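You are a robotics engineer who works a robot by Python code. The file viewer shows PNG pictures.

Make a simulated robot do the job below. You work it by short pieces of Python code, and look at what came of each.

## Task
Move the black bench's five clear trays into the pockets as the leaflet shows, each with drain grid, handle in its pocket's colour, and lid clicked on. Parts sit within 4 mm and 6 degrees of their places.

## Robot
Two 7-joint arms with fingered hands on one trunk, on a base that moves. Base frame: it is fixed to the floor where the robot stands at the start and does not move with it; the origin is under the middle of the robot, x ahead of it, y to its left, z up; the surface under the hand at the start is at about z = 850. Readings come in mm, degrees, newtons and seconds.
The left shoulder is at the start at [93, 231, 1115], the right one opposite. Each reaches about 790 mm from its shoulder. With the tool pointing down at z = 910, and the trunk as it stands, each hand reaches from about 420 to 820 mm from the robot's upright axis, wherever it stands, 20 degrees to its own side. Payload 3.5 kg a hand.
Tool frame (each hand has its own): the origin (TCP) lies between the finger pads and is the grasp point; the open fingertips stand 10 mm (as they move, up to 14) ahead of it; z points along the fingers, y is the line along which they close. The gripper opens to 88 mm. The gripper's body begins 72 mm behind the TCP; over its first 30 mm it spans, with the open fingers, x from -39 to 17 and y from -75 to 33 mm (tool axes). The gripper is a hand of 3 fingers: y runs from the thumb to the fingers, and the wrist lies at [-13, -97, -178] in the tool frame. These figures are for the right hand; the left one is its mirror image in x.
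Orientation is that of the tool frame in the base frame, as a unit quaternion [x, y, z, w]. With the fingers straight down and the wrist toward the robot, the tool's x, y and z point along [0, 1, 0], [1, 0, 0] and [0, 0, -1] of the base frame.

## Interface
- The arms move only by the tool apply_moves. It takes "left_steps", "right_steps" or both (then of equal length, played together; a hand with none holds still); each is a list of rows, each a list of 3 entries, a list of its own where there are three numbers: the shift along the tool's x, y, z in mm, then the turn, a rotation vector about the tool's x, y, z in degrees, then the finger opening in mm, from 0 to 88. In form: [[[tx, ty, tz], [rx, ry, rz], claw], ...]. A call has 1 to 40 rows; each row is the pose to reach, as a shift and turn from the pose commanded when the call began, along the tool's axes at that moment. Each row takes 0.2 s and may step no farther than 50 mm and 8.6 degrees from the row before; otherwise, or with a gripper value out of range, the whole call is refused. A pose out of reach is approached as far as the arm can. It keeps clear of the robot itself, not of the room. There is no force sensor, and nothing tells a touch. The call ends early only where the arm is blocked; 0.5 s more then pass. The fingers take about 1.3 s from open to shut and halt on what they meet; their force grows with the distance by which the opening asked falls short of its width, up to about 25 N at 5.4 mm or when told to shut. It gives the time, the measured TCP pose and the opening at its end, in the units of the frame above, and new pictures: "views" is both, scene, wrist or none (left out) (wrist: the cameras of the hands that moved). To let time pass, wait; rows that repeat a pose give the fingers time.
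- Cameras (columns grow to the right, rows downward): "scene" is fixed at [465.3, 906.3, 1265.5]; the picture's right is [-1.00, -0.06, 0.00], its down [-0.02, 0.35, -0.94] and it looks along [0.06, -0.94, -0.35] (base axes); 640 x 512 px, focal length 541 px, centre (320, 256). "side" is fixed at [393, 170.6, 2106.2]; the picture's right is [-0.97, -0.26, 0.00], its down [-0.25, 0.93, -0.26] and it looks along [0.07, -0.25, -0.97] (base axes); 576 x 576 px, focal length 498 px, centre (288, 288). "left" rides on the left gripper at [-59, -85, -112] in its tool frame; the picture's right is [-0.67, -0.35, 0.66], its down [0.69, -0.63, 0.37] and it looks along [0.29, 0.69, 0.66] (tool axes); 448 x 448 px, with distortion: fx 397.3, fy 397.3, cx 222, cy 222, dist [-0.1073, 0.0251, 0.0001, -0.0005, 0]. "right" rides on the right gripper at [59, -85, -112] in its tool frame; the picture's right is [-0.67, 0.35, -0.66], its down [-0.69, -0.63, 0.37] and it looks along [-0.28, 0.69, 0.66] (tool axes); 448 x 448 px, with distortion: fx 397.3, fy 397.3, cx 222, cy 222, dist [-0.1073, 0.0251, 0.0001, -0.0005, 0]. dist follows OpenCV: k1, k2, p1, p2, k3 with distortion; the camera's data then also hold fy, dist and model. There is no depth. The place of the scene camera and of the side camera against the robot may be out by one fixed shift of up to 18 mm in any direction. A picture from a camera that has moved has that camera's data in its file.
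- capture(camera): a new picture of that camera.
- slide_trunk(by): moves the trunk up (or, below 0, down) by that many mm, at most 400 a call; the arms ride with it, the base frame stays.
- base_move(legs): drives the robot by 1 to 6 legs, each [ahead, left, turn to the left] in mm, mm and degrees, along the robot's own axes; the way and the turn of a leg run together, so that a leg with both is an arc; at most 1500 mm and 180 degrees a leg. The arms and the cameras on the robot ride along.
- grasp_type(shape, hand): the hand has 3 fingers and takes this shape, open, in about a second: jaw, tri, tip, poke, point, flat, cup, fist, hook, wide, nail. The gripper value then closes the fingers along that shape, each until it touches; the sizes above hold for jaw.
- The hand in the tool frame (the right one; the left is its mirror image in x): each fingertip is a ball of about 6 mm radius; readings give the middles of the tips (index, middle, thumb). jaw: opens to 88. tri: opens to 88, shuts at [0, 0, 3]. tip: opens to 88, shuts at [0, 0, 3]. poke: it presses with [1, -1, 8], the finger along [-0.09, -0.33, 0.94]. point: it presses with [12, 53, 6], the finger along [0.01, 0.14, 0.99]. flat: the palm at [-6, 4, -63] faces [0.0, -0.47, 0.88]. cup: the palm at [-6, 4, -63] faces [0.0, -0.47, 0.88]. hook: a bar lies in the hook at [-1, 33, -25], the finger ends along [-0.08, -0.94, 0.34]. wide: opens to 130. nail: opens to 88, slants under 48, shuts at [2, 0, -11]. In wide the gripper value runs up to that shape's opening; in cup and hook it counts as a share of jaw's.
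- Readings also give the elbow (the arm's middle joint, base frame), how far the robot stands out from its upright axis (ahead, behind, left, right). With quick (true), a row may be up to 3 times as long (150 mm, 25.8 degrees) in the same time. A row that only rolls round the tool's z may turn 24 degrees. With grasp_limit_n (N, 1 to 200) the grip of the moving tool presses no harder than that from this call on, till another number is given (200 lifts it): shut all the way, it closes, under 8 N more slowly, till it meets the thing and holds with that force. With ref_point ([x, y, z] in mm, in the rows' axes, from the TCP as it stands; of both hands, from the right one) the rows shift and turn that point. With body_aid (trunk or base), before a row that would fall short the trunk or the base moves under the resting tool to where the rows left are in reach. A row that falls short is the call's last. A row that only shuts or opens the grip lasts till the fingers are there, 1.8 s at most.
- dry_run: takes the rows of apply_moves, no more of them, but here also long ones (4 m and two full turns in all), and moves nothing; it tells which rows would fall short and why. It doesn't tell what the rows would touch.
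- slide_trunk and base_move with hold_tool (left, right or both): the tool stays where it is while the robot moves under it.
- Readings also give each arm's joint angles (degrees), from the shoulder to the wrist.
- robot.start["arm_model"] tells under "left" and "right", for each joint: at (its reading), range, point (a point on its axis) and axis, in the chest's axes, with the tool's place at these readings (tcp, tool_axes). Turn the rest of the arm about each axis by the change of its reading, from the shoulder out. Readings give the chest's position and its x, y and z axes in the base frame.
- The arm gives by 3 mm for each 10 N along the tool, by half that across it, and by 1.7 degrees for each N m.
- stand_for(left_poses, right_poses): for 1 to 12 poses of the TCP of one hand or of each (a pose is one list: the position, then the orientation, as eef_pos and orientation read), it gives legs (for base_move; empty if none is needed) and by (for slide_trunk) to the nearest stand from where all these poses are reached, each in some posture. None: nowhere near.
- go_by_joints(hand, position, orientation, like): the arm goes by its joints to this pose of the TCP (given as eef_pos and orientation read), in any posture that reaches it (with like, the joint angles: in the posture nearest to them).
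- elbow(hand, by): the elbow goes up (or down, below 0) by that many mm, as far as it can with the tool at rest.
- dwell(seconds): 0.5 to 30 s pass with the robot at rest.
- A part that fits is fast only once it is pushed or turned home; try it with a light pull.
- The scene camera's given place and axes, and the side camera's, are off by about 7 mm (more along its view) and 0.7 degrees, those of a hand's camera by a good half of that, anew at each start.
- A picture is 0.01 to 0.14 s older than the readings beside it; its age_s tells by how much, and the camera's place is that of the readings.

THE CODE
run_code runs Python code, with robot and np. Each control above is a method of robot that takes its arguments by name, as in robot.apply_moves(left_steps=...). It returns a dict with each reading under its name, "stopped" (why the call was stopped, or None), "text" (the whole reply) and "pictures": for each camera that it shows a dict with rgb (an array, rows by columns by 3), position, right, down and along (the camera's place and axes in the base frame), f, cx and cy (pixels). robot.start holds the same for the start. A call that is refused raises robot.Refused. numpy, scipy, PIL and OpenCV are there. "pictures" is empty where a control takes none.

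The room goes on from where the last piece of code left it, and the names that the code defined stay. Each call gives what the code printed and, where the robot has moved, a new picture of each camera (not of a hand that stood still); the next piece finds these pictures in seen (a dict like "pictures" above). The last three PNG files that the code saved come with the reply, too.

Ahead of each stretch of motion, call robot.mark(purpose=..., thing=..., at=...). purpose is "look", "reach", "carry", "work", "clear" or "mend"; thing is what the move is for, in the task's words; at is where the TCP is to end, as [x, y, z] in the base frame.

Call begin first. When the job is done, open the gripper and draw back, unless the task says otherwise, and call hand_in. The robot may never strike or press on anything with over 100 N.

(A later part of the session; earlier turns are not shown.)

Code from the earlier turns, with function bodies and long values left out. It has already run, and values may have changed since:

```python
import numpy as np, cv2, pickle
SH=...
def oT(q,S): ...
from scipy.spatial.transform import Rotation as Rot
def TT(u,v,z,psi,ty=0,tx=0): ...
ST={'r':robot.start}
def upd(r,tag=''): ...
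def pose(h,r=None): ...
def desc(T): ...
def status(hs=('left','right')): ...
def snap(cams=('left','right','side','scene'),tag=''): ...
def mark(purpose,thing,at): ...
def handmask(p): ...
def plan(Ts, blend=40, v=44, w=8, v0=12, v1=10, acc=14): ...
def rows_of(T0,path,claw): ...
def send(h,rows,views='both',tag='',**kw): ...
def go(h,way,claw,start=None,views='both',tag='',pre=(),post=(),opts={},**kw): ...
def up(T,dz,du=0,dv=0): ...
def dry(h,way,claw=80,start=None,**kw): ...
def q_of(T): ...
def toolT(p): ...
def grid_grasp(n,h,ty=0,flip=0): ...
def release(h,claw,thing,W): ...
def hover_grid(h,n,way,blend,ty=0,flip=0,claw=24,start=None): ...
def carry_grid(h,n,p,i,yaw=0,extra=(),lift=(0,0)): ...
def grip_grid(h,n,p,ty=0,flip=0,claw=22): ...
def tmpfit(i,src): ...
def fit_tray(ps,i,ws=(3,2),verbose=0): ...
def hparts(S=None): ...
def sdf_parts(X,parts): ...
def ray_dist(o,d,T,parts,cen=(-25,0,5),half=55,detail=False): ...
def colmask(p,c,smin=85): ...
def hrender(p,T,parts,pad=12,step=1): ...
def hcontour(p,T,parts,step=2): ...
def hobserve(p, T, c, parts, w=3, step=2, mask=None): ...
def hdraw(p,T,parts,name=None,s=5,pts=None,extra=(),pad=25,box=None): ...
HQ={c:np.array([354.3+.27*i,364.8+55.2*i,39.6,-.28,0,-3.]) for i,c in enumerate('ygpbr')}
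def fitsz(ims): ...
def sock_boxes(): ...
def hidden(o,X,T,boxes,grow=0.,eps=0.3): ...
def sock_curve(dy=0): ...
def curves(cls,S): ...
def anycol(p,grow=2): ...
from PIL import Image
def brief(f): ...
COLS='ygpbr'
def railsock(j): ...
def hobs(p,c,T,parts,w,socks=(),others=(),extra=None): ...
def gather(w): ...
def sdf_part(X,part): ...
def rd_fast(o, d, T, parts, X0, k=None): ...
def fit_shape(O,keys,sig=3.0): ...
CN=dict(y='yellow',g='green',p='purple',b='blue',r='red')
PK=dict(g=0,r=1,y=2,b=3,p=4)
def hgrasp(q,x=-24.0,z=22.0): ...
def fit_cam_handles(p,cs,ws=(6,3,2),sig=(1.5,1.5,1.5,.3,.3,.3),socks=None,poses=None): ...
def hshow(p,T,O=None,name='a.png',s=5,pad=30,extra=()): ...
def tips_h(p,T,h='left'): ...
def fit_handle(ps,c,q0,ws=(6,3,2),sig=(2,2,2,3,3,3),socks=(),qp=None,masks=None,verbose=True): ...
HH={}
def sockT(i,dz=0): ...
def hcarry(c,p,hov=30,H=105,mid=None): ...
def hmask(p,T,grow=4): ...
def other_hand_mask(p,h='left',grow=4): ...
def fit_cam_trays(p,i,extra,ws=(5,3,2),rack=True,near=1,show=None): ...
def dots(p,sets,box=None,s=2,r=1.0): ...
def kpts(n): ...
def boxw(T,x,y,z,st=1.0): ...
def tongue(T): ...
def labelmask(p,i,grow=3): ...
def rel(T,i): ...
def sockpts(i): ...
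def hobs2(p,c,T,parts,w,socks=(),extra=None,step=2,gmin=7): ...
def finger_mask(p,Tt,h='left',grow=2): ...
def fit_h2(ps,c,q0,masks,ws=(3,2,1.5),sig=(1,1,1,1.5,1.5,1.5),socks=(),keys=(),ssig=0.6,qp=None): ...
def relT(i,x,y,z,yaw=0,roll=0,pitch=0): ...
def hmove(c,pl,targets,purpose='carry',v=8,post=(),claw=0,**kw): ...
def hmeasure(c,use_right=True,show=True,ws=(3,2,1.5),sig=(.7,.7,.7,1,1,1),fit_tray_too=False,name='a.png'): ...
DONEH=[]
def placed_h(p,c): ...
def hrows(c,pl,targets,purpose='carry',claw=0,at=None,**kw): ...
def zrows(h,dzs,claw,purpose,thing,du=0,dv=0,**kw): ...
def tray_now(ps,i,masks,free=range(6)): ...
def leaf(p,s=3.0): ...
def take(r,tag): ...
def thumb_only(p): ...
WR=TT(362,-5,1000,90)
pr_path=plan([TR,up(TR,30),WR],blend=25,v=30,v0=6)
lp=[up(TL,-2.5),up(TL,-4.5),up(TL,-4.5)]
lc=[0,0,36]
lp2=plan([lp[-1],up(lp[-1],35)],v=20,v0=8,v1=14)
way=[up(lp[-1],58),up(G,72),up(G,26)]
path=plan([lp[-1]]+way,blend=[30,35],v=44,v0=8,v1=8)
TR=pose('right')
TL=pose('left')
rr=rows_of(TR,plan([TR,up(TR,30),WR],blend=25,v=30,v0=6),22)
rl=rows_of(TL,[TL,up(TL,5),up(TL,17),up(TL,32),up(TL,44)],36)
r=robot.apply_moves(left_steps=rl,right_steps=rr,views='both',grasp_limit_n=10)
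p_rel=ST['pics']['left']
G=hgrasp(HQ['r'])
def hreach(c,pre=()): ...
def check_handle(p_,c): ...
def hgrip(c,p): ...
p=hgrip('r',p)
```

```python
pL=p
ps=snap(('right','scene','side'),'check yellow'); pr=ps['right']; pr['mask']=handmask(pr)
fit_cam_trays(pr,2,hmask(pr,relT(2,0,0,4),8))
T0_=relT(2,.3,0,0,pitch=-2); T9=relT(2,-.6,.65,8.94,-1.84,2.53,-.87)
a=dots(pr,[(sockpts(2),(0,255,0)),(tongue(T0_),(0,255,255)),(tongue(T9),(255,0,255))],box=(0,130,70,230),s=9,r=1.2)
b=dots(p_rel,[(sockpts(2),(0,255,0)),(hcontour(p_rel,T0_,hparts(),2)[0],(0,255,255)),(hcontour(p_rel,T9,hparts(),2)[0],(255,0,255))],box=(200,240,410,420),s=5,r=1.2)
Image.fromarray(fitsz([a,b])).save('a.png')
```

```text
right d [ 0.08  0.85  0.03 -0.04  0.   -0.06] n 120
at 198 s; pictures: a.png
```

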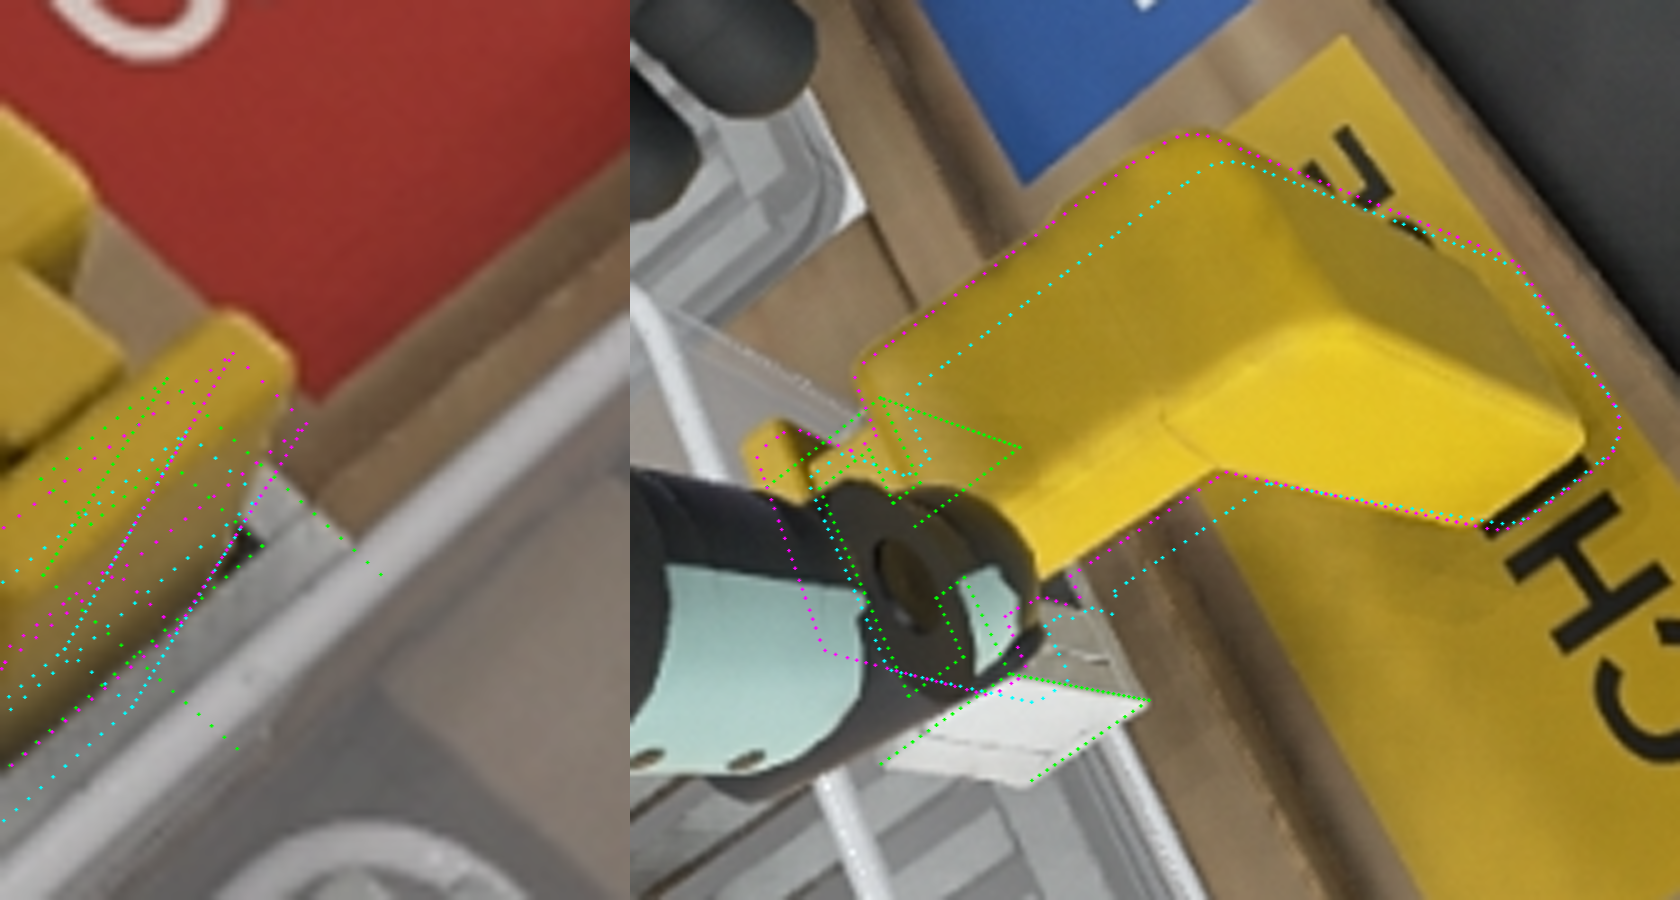

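```python
qy,O,_=fit_h2([p_rel,pr],'y',q_of(relT(2,0,0,12.5,0,0,-4)),[None,None],ws=(5,3,2),sig=(1,.7,2,1.5,1,2),socks=[sockT(2)]); print('yellow',np.round(rel(oT(qy,SH),2),2)); QY=qy.copy()
hcarry('r',pL)
pl,pr,Th=hmeasure('r',ws=(4,2,1.5)); status()
```

```text
handle [280.49   8.04  69.73  -0.24   0.72  -6.19] sd [0.06 0.17 0.17 0.32 0.22 0.14] n [144, 50] med 0.46 {}
yellow [ 0.43  0.44 12.15 -0.05  0.71 -6.19]
dry 18 rows: every row is in reach
uvz [254.4 117.4 926.6] psi -92.58 zaxis [-0.025  0.002 -1.   ]
18 rows; end uvz [254.7 116.  956.6] psi -92.52 zaxis [-0.029  0.005 -1.   ] gap 17.5 | err [ 0.2 -1.4 -0. ] 0.30 deg q [ 41.  50. -49. 122. 100. -77.  -3.]
left d [ 0.32 -0.19 -0.02 -0.02  0.01 -0.08] n 57
pred  [ 0.04 -1.15 29.96  0.11  0.12  0.32]
handle [278.49 117.15  87.61  -1.87  -0.37   0.38] sd [0.11 0.55 0.34 0.63 0.36 0.25] n [102] med 0.38 {}
left  [ 0.79 -0.89 30.03 -1.3  -0.37  0.38]
right d [ 0.39  0.29  0.16 -0.11 -0.09 -0.02] n 169
handle [279.2  116.15  86.83  -1.24  -0.11  -1.57] sd [0.05 0.26 0.15 0.38 0.32 0.15] n [106, 120] med 0.23 {}
both  [ 1.51 -1.88 29.25 -0.68 -0.11 -1.57]
t 203.0 stand [-84.8  45.2  -2.9] chest [-69.7, 80.8, 1250.3] trunk [-325.0, 130.0]
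left uvz [254.7 116.  956.6] psi -92.52 zaxis [-0.029  0.005 -1.   ] gap 17.5 q [40.7, 50.5, -49.1, 121.5, 99.9, -76.7, -2.8] elbow [ 152.  470. 1109.]
right uvz [363.3  -4.2 997.1] psi 90.07 zaxis [-0.002 -0.002 -1.   ] gap 20.5 q [48.0, 24.5, -31.2, 93.6, 105.5, -104.9, -5.7] elbow [ 175. -281. 1074.]
at 203 s; pictures: scene, left, side, a.png
```

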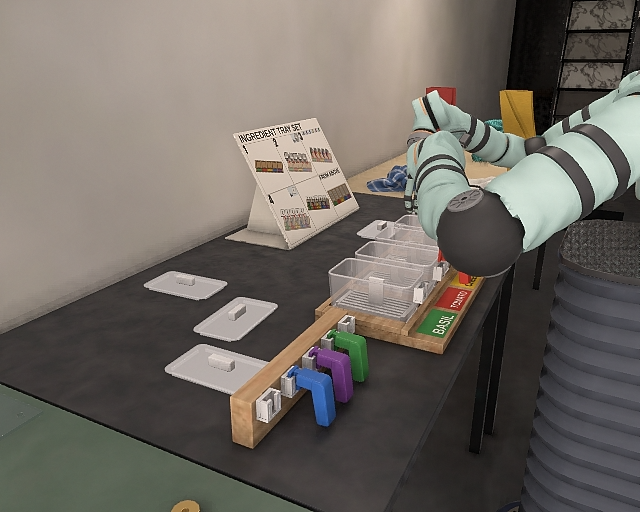

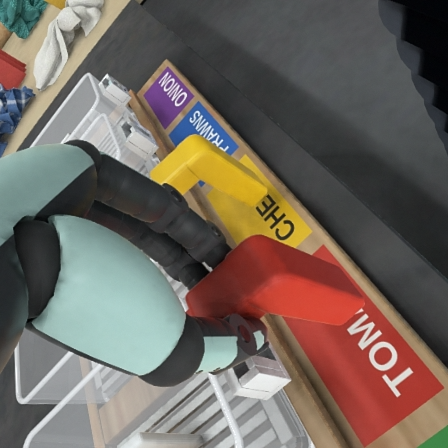

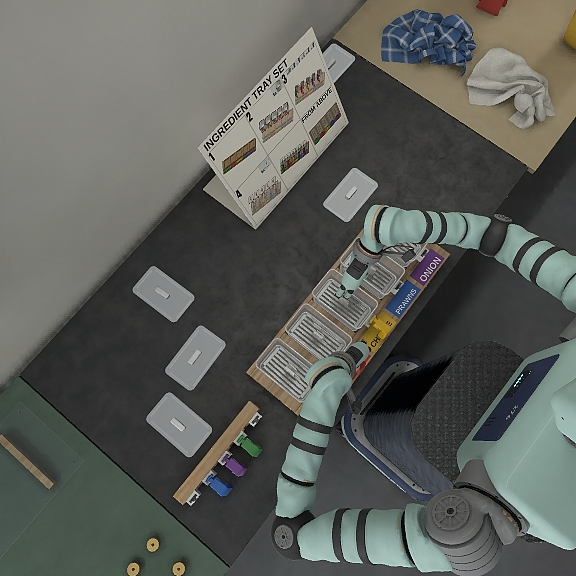

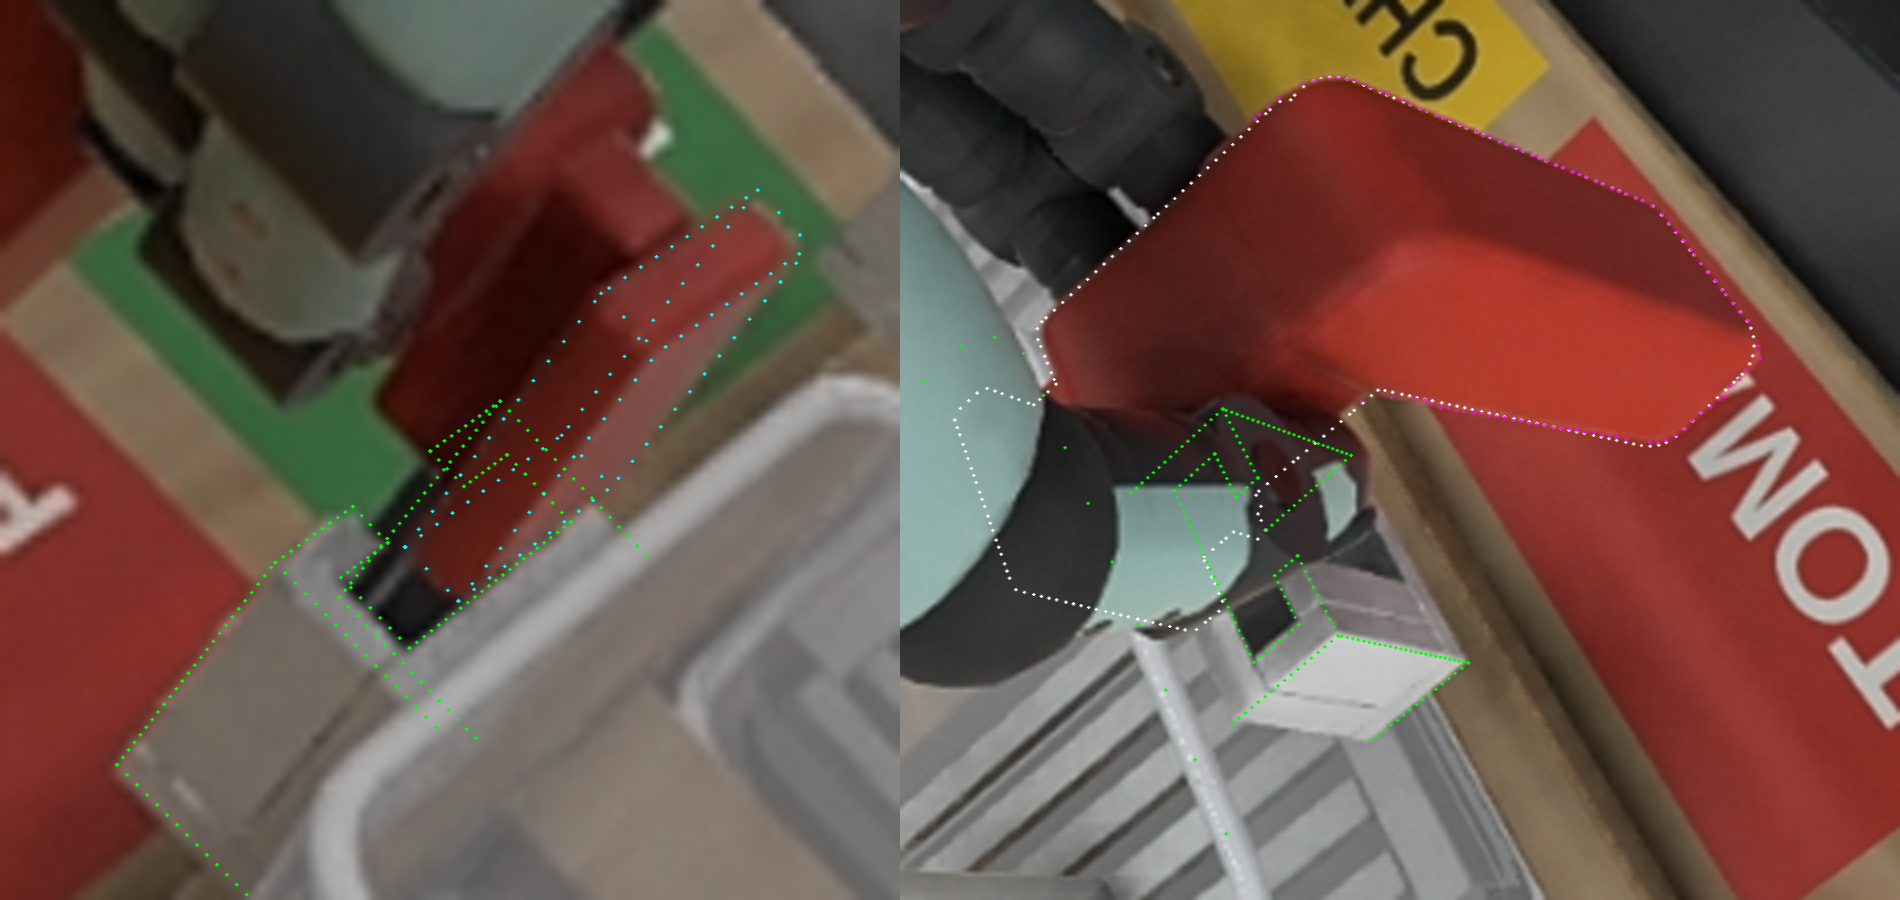

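```python
hrows('r',pl,[relT(1,0.0,0.0,24.8,pitch=-1.0,roll=-0.2)],at=(sockT(1)@np.linalg.inv(HH['r']))[:3,3])
pl,pr,Th=hmeasure('r')
```

```text
uvz [253.  118.  954.8] psi -92.04 zaxis [-0.038 -0.001 -0.999] gap 17.5 None
left d [ 0.21  0.44 -0.06 -0.05  0.   -0.06] n 55
pred  [ 0.34  0.57 25.78 -0.14 -0.35 -1.08]
handle [278.03 118.58  83.62  -1.14   0.1   -0.74] sd [0.09 0.33 0.4  0.38 0.3  0.21] n [114] med 0.25 {}
left  [ 0.32  0.54 26.04 -0.57  0.1  -0.74]
right d [ 0.44  0.25  0.16 -0.11 -0.09 -0.02] n 167
handle [278.18 118.19  82.74  -1.01   0.35  -0.71] sd [0.05 0.22 0.14 0.34 0.29 0.15] n [113, 116] med 0.3 {}
both  [ 0.47  0.15 25.16 -0.44  0.35 -0.71]
at 204 s; pictures: scene, left, side, a.png
```

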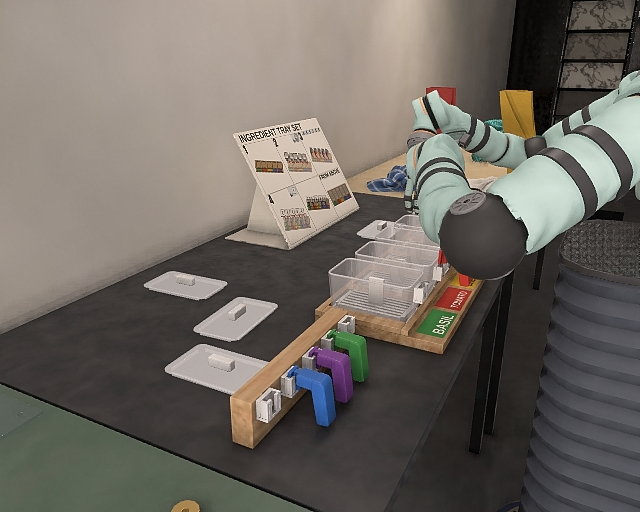

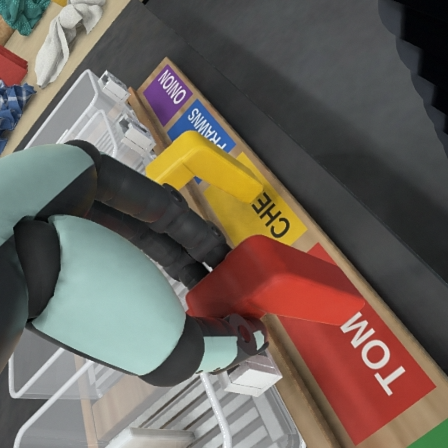

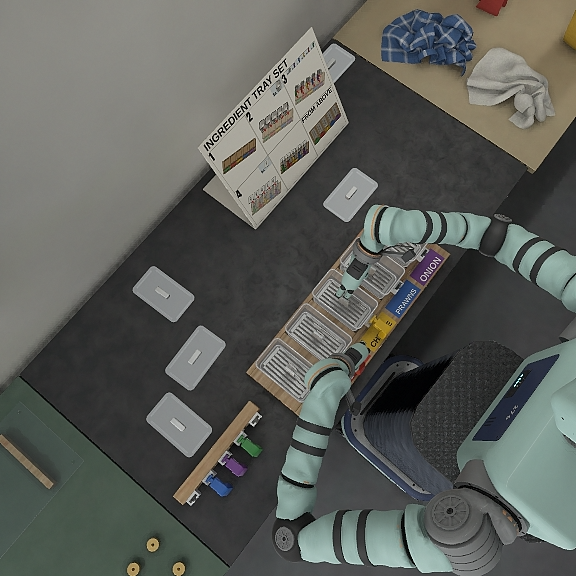

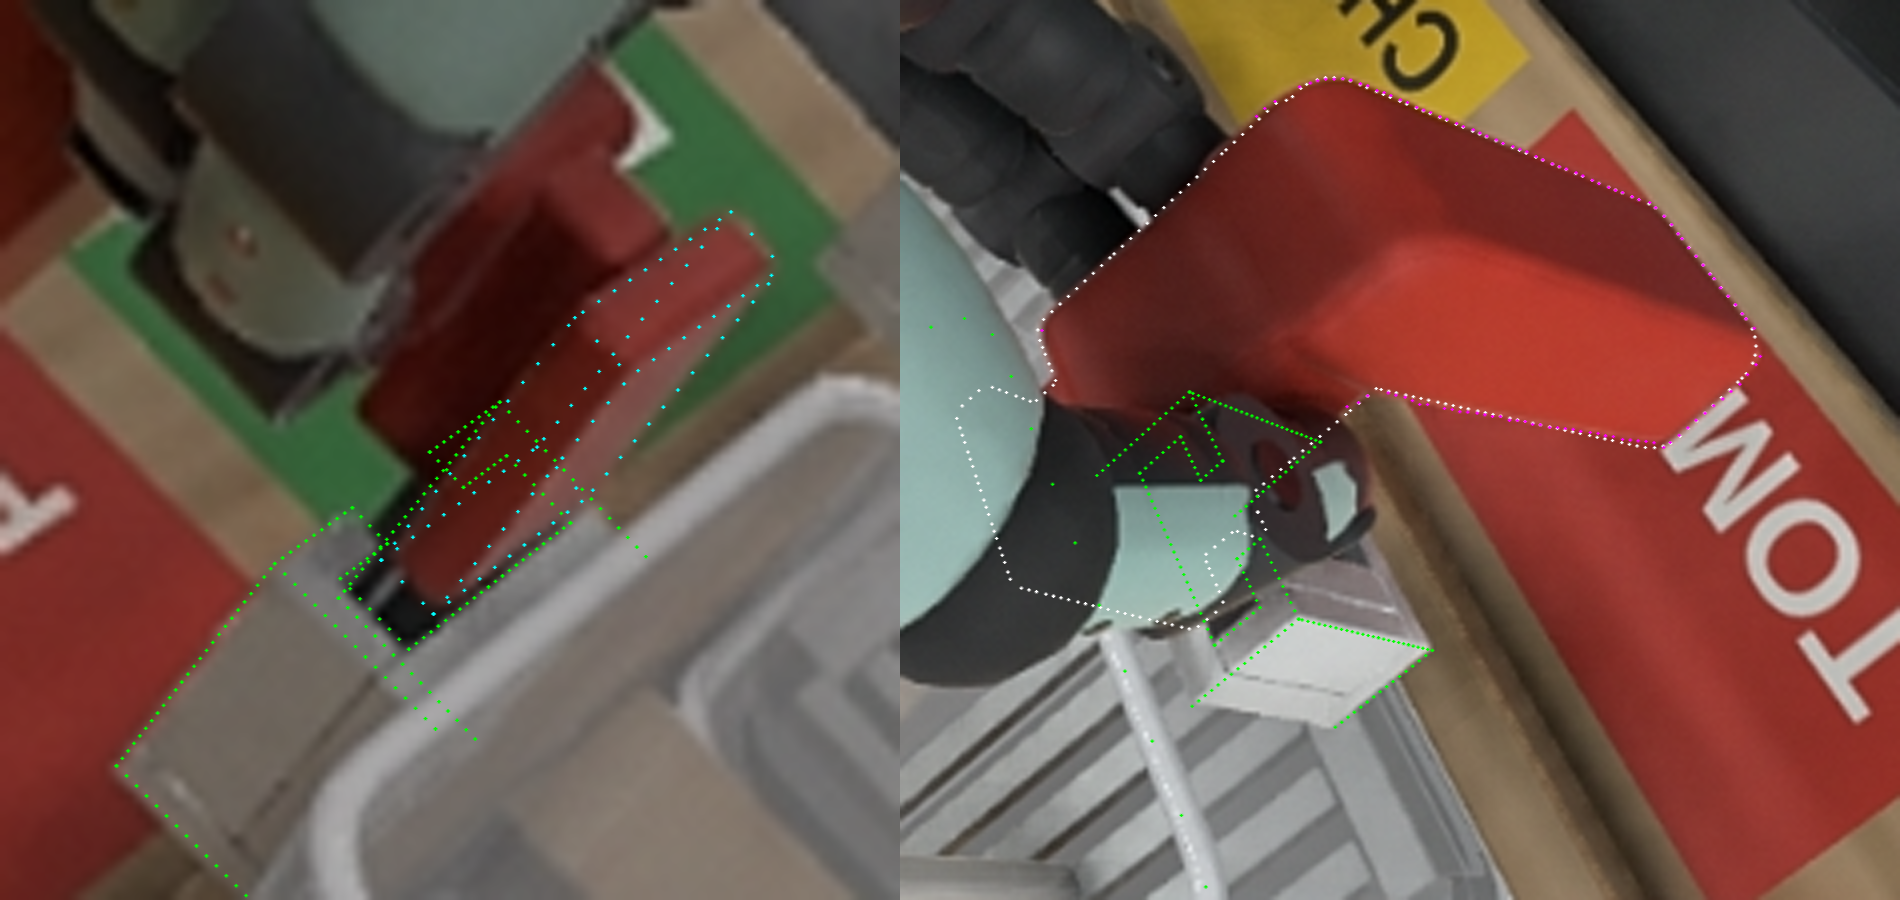

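```python
hrows('r',pl,[relT(1,0.05,0.0,z,pitch=-0.8,roll=0.1,yaw=-.2) for z in (24.0,21.5,18.5)])
pl,pr,Th=hmeasure('r')
```

```text
uvz [253.4 118.2 945.4] psi -91.57 zaxis [-0.042 -0.002 -0.999] gap 17.6 None
left d [-0.35 -0.16  0.02 -0.01 -0.08 -0.05] n 43
pred  [-0.07  0.64 17.3   0.01  0.24 -0.61]
handle [277.7  118.59  75.77  -1.24   0.06  -0.78] sd [0.1  0.38 0.5  0.44 0.35 0.22] n [114] med 0.29 {}
left  [-0.01  0.55 18.19 -0.68  0.06 -0.78]
right d [ 0.25  0.38  0.16 -0.09 -0.08 -0.07] n 154
handle [277.63 118.74  75.41  -0.72  -0.17  -1.21] sd [0.06 0.25 0.16 0.35 0.3  0.15] n [112, 96] med 0.2 {}
both  [-0.08  0.69 17.83 -0.15 -0.17 -1.21]
at 205 s; pictures: scene, left, side, a.png
```

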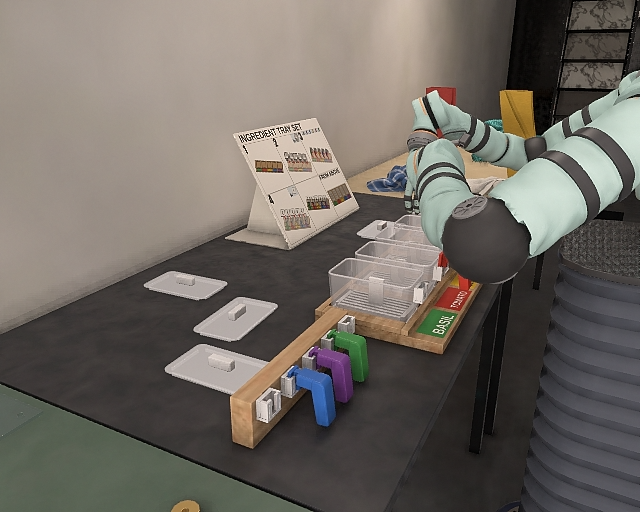

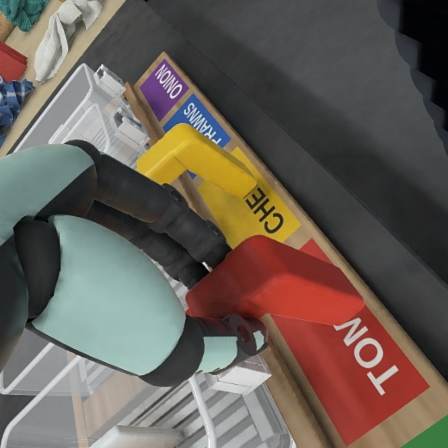

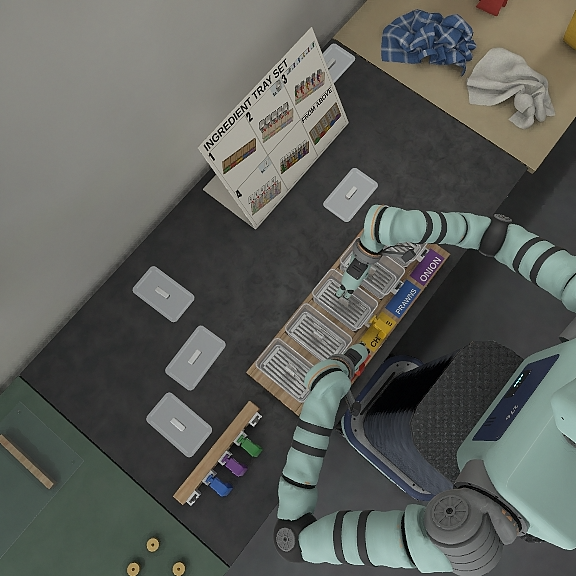

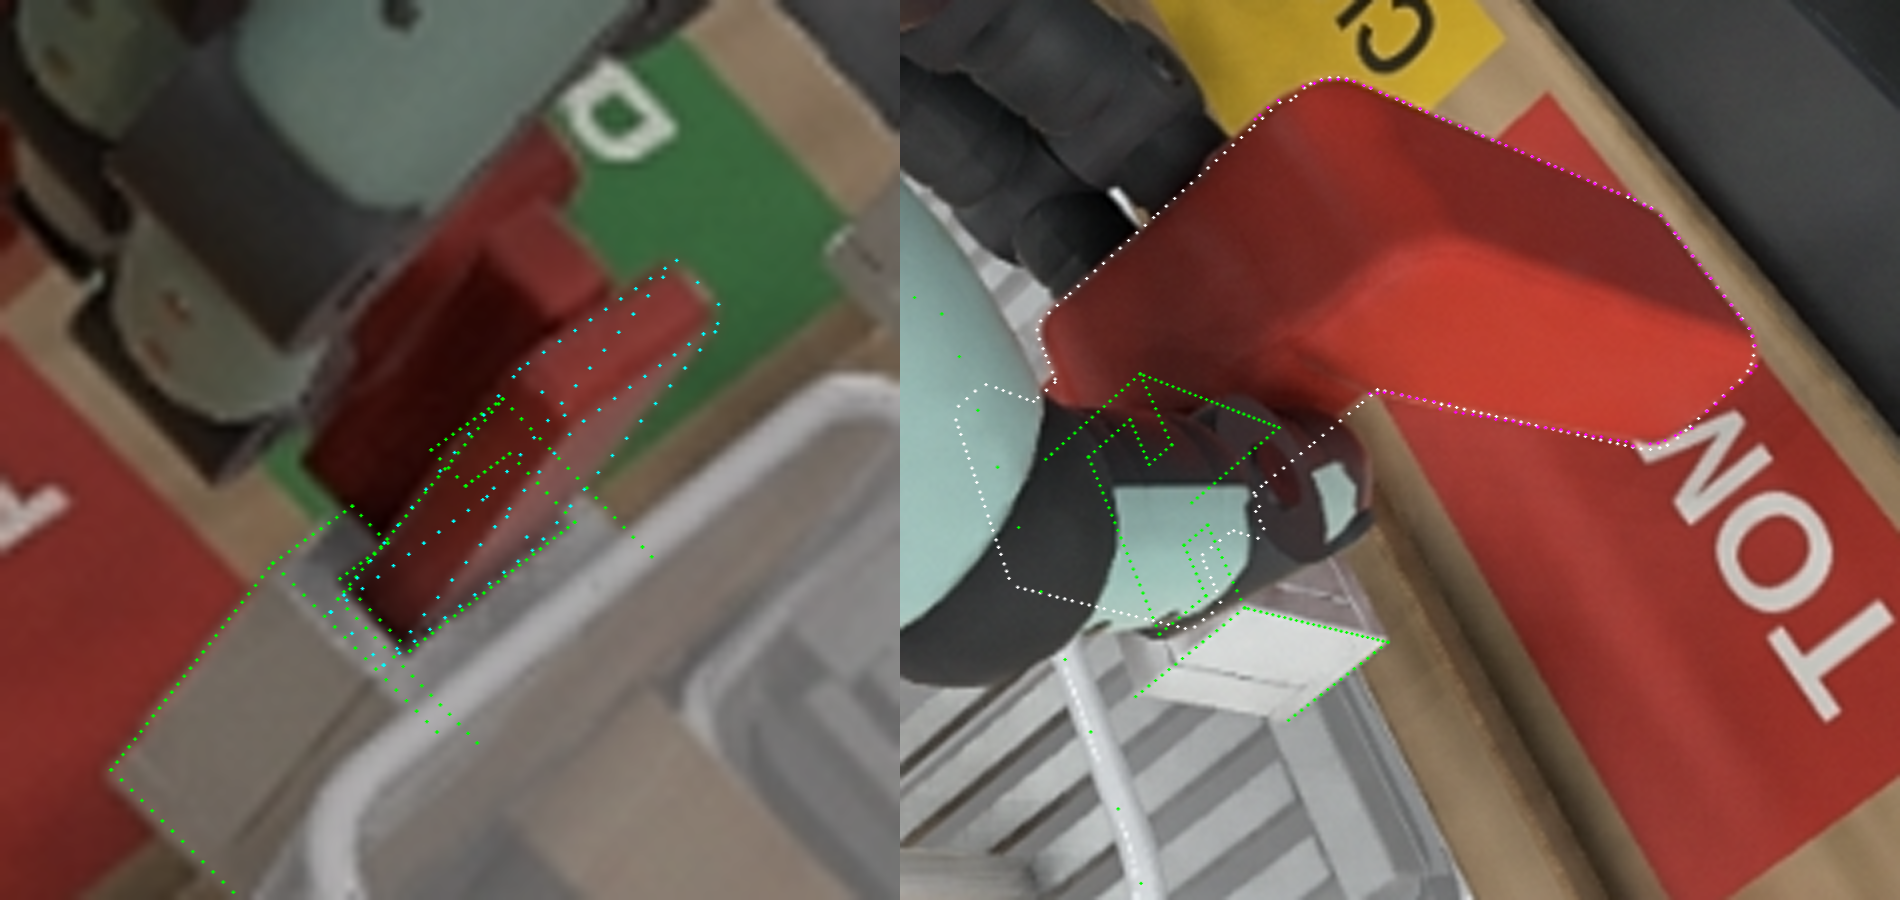

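```python
hrows('r',pl,[relT(1,0.1,0.2,z,pitch=-1.1,roll=0,yaw=-.1) for z in (13,7,2,-1.2)],purpose='work')
pl,pr,Th=hmeasure('r'); tray_now([pr,pl],1,[hmask(pr,Th)|other_hand_mask(pr),hmask(pl,Th)])
```

```text
uvz [252.8 119.1 927. ] psi -91.57 zaxis [-0.042 -0.002 -0.999] gap 17.6 None
left d [-0.3  -0.59  0.23 -0.06 -0.   -0.08] n 35
pred  [-0.43  0.73 -0.37 -0.14 -0.12 -1.19]
handle [277.87 118.52  58.08  -0.67  -0.35  -2.  ] sd [0.13 0.49 0.59 0.43 0.36 0.24] n [108] med 0.33 {}
left  [ 0.16  0.48  0.49 -0.11 -0.35 -2.  ]
right d [ 0.3   0.37  0.22 -0.08 -0.07 -0.08] n 149
handle [277.93 118.97  57.64   0.28   0.04  -2.15] sd [0.07 0.29 0.17 0.42 0.33 0.16] n [106, 84] med 0.39 {}
both  [ 0.21  0.93  0.06  0.85  0.04 -2.15]
tray moved by [ 0.22  1.57 -0.42 -0.02  0.65 -0.25]
at 206 s; pictures: scene, left, side, a.png
```

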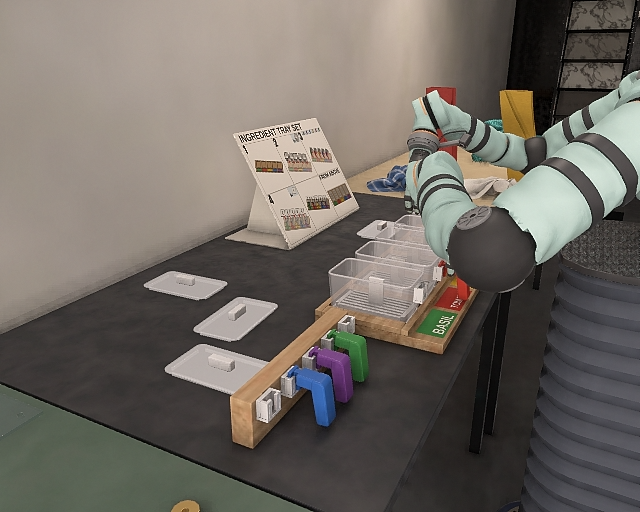

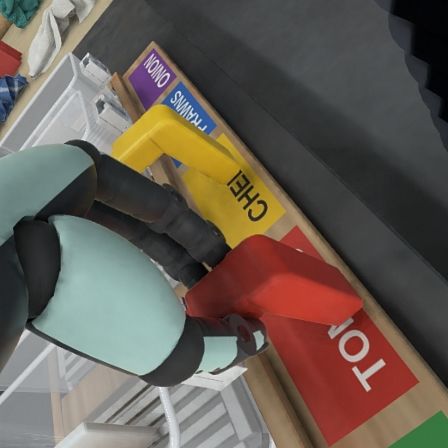

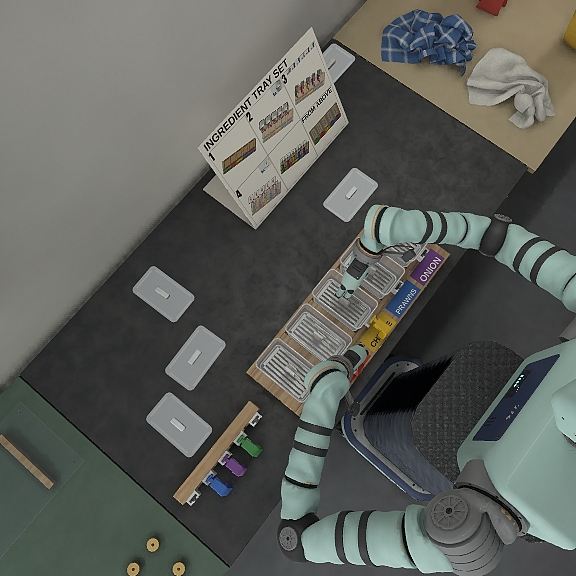

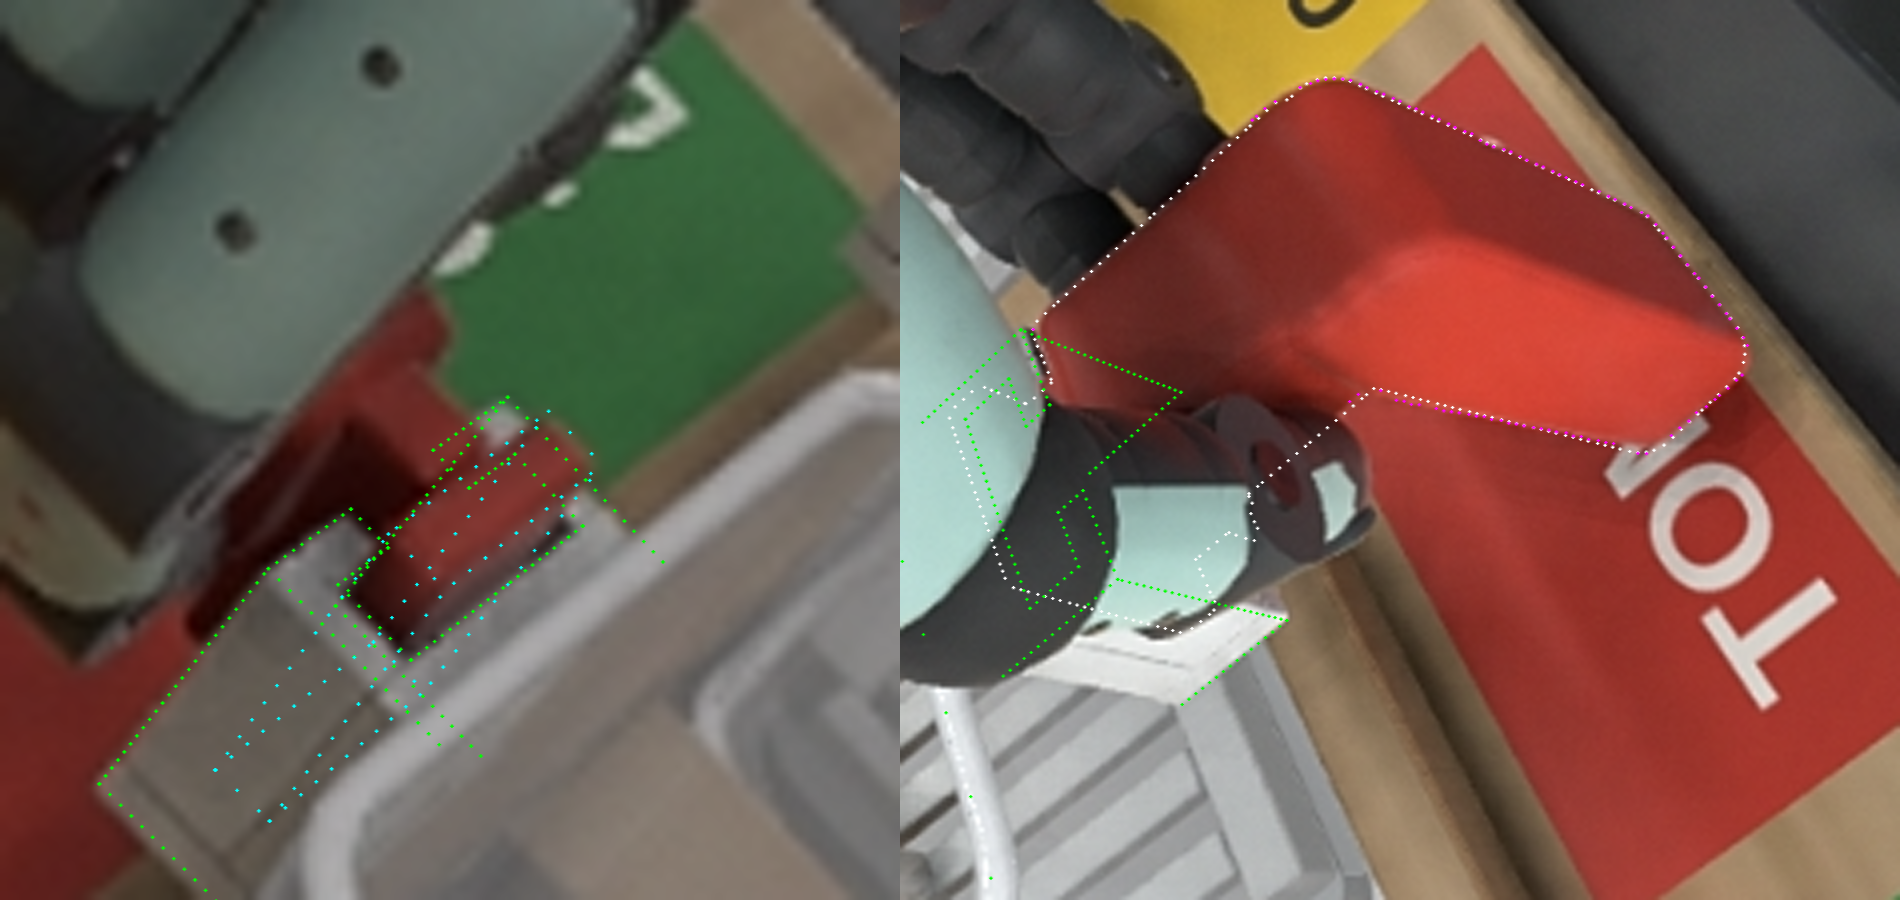

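```python
def hrelease(c,W):
    T0=pose('left'); mark('clear',CN[c]+' handle',W[:3,3]); send('left',rows_of(T0,[T0],36),views=None)
    g=ST['r']['left_finger_gap']; print('gap after opening',g); assert g>29
    if c not in DONEH: DONEH.append(c)
T0=pose('left'); hrelease('r',up(T0,50)); T0=pose('left')
G=hgrasp(QY,x=-24.3,z=22); way=[up(T0,52),up(G,40),up(G,24)]
r=dry('left',way+[G],36,blend=[22,15,0]); assert 'every row' in r['text']
mark('mend','yellow handle',G[:3,3]); go('left',way,36,blend=[22,15],v=36,v0=8,v1=8,tag='over raised yellow')
p=ST['pics']['left']; fit_cam_trays(p,2,hmask(p,oT(QY,SH))|hmask(p,sockT(1)))
qy,O,_=fit_h2([p],'y',QY,[None],ws=(4,2),sig=(.5,.5,.5,1,1,1),socks=[sockT(2)]); print(np.round(rel(oT(qy,SH),2),2)); tips_h(p,oT(qy,SH)); hshow(p,oT(qy,SH),O,pad=40,s=4)
```

```text
gap after opening 35.0
dry 7 rows: every row is in reach
7 rows; end uvz [252.    7.7 959.9] psi -90.51 zaxis [ 0.007  0.007 -1.   ] gap 35.2 | err [-1.9 -0.2 -2.3] 0.63 deg q [ 50.  33. -58. 115.  86. -78.  14.]
left d [ 0.34 -0.5   0.12  0.01 -0.03 -0.13] n 50
handle [280.64   8.13  69.44  -0.48   0.41  -5.75] sd [0.13 0.32 0.43 0.39 0.31 0.24] n [130] med 0.46 {}
[ 0.57  0.53 11.86 -0.3   0.41 -5.75]
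TCP in handle [-23.9  -0.6  43.8] tips [[-29.0, -23.5, 40.8], [-13.9, -24.6, 39.8], [-24.0, 23.6, 40.7]] gap 35.2
at 209 s; pictures: scene, left, side, a.png
```

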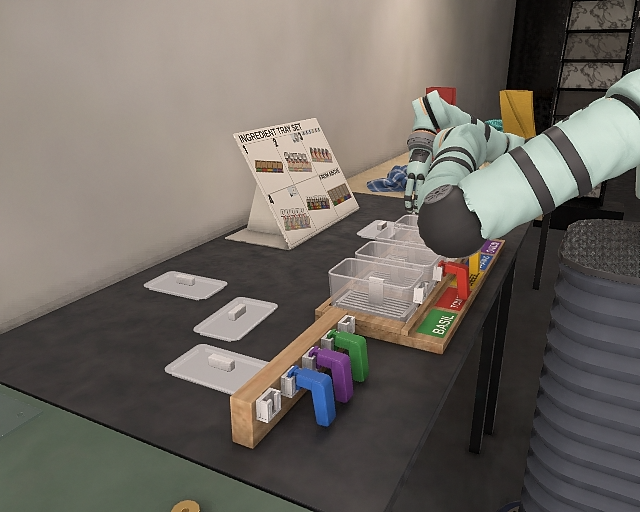

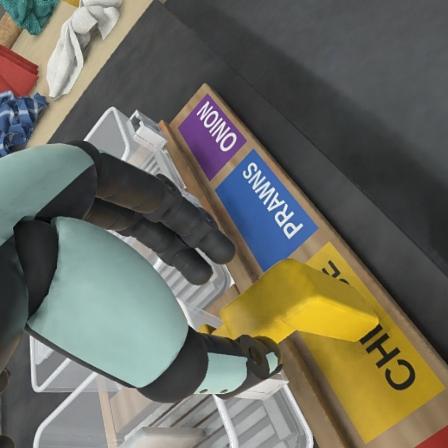

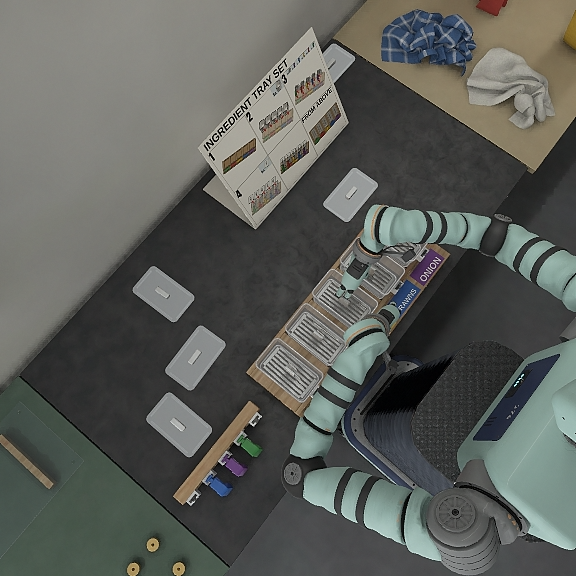

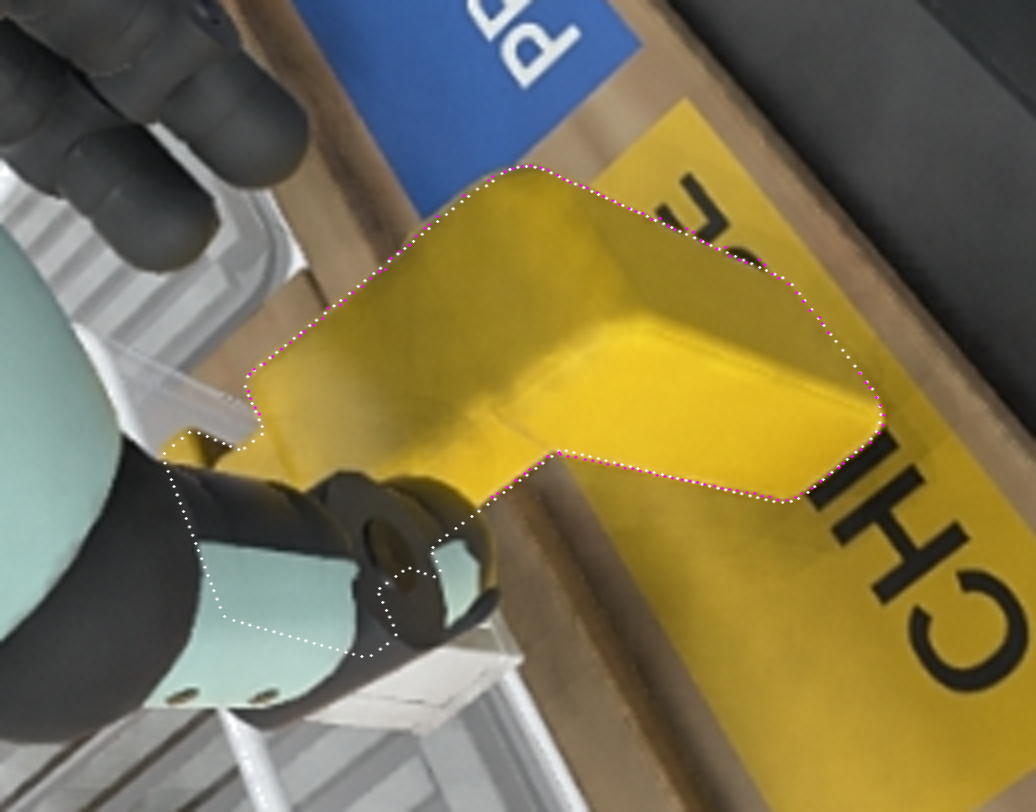

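```python
Tq=oT(qy,SH); G=hgrasp(qy,x=-23.8,z=22.3)
Rr=Tq[:3,:3]@Rot.from_euler('y',2.5,degrees=True).as_matrix()@oT(np.r_[qy[:4],0,0],SH)[:3,:3].T; G[:3,:3]=Rr@G[:3,:3]; print(desc(G))
mark('mend','yellow handle',G[:3,3])
go('left',[G],35,start=toolT(p),v=14,v0=8,v1=6,post=[0,0,0],opts=dict(grasp_limit_n=10),tag='y regripped')
pl=ST['pics']['left']; HH['y']=np.linalg.inv(toolT(pl))@up(Tq,0.7); DONEH.remove('y')
pl,pr,Th=hmeasure('y',ws=(5,3,1.5),sig=(1,1,1,2,2,2))
```

```text
uvz [254.7   8.2 938.5] psi -90.46 zaxis [ 0.057  0.007 -0.998]
5 rows; end uvz [254.    7.5 939.1] psi -90.51 zaxis [ 0.056  0.003 -0.998] gap 20.6 | err [-0.7 -0.7  0.6] 0.20 deg q [ 46.  32. -58. 115.  80. -77.  11.]
left d [ 0.18 -0.21 -0.35 -0.    0.03 -0.11] n 54
pred  [ 0.09  0.77 12.6  -0.24  0.4  -5.66]
handle [280.1    8.35  70.3   -0.38   1.01  -5.13] sd [0.11 0.3  0.32 0.37 0.33 0.27] n [110] med 0.41 {}
left  [ 0.03  0.74 12.72 -0.17  1.01 -5.13]
right d [-0.08 -0.27 -0.07 -0.09 -0.02 -0.19] n 89
handle [280.06   7.61  69.57  -1.01   0.45  -5.95] sd [0.09 0.26 0.36 0.5  0.49 0.29] n [105, 30] med 0.47 {}
both  [-0.01  0.01 11.99 -0.83  0.45 -5.95]
at 212 s; pictures: scene, left, side, a.png
```

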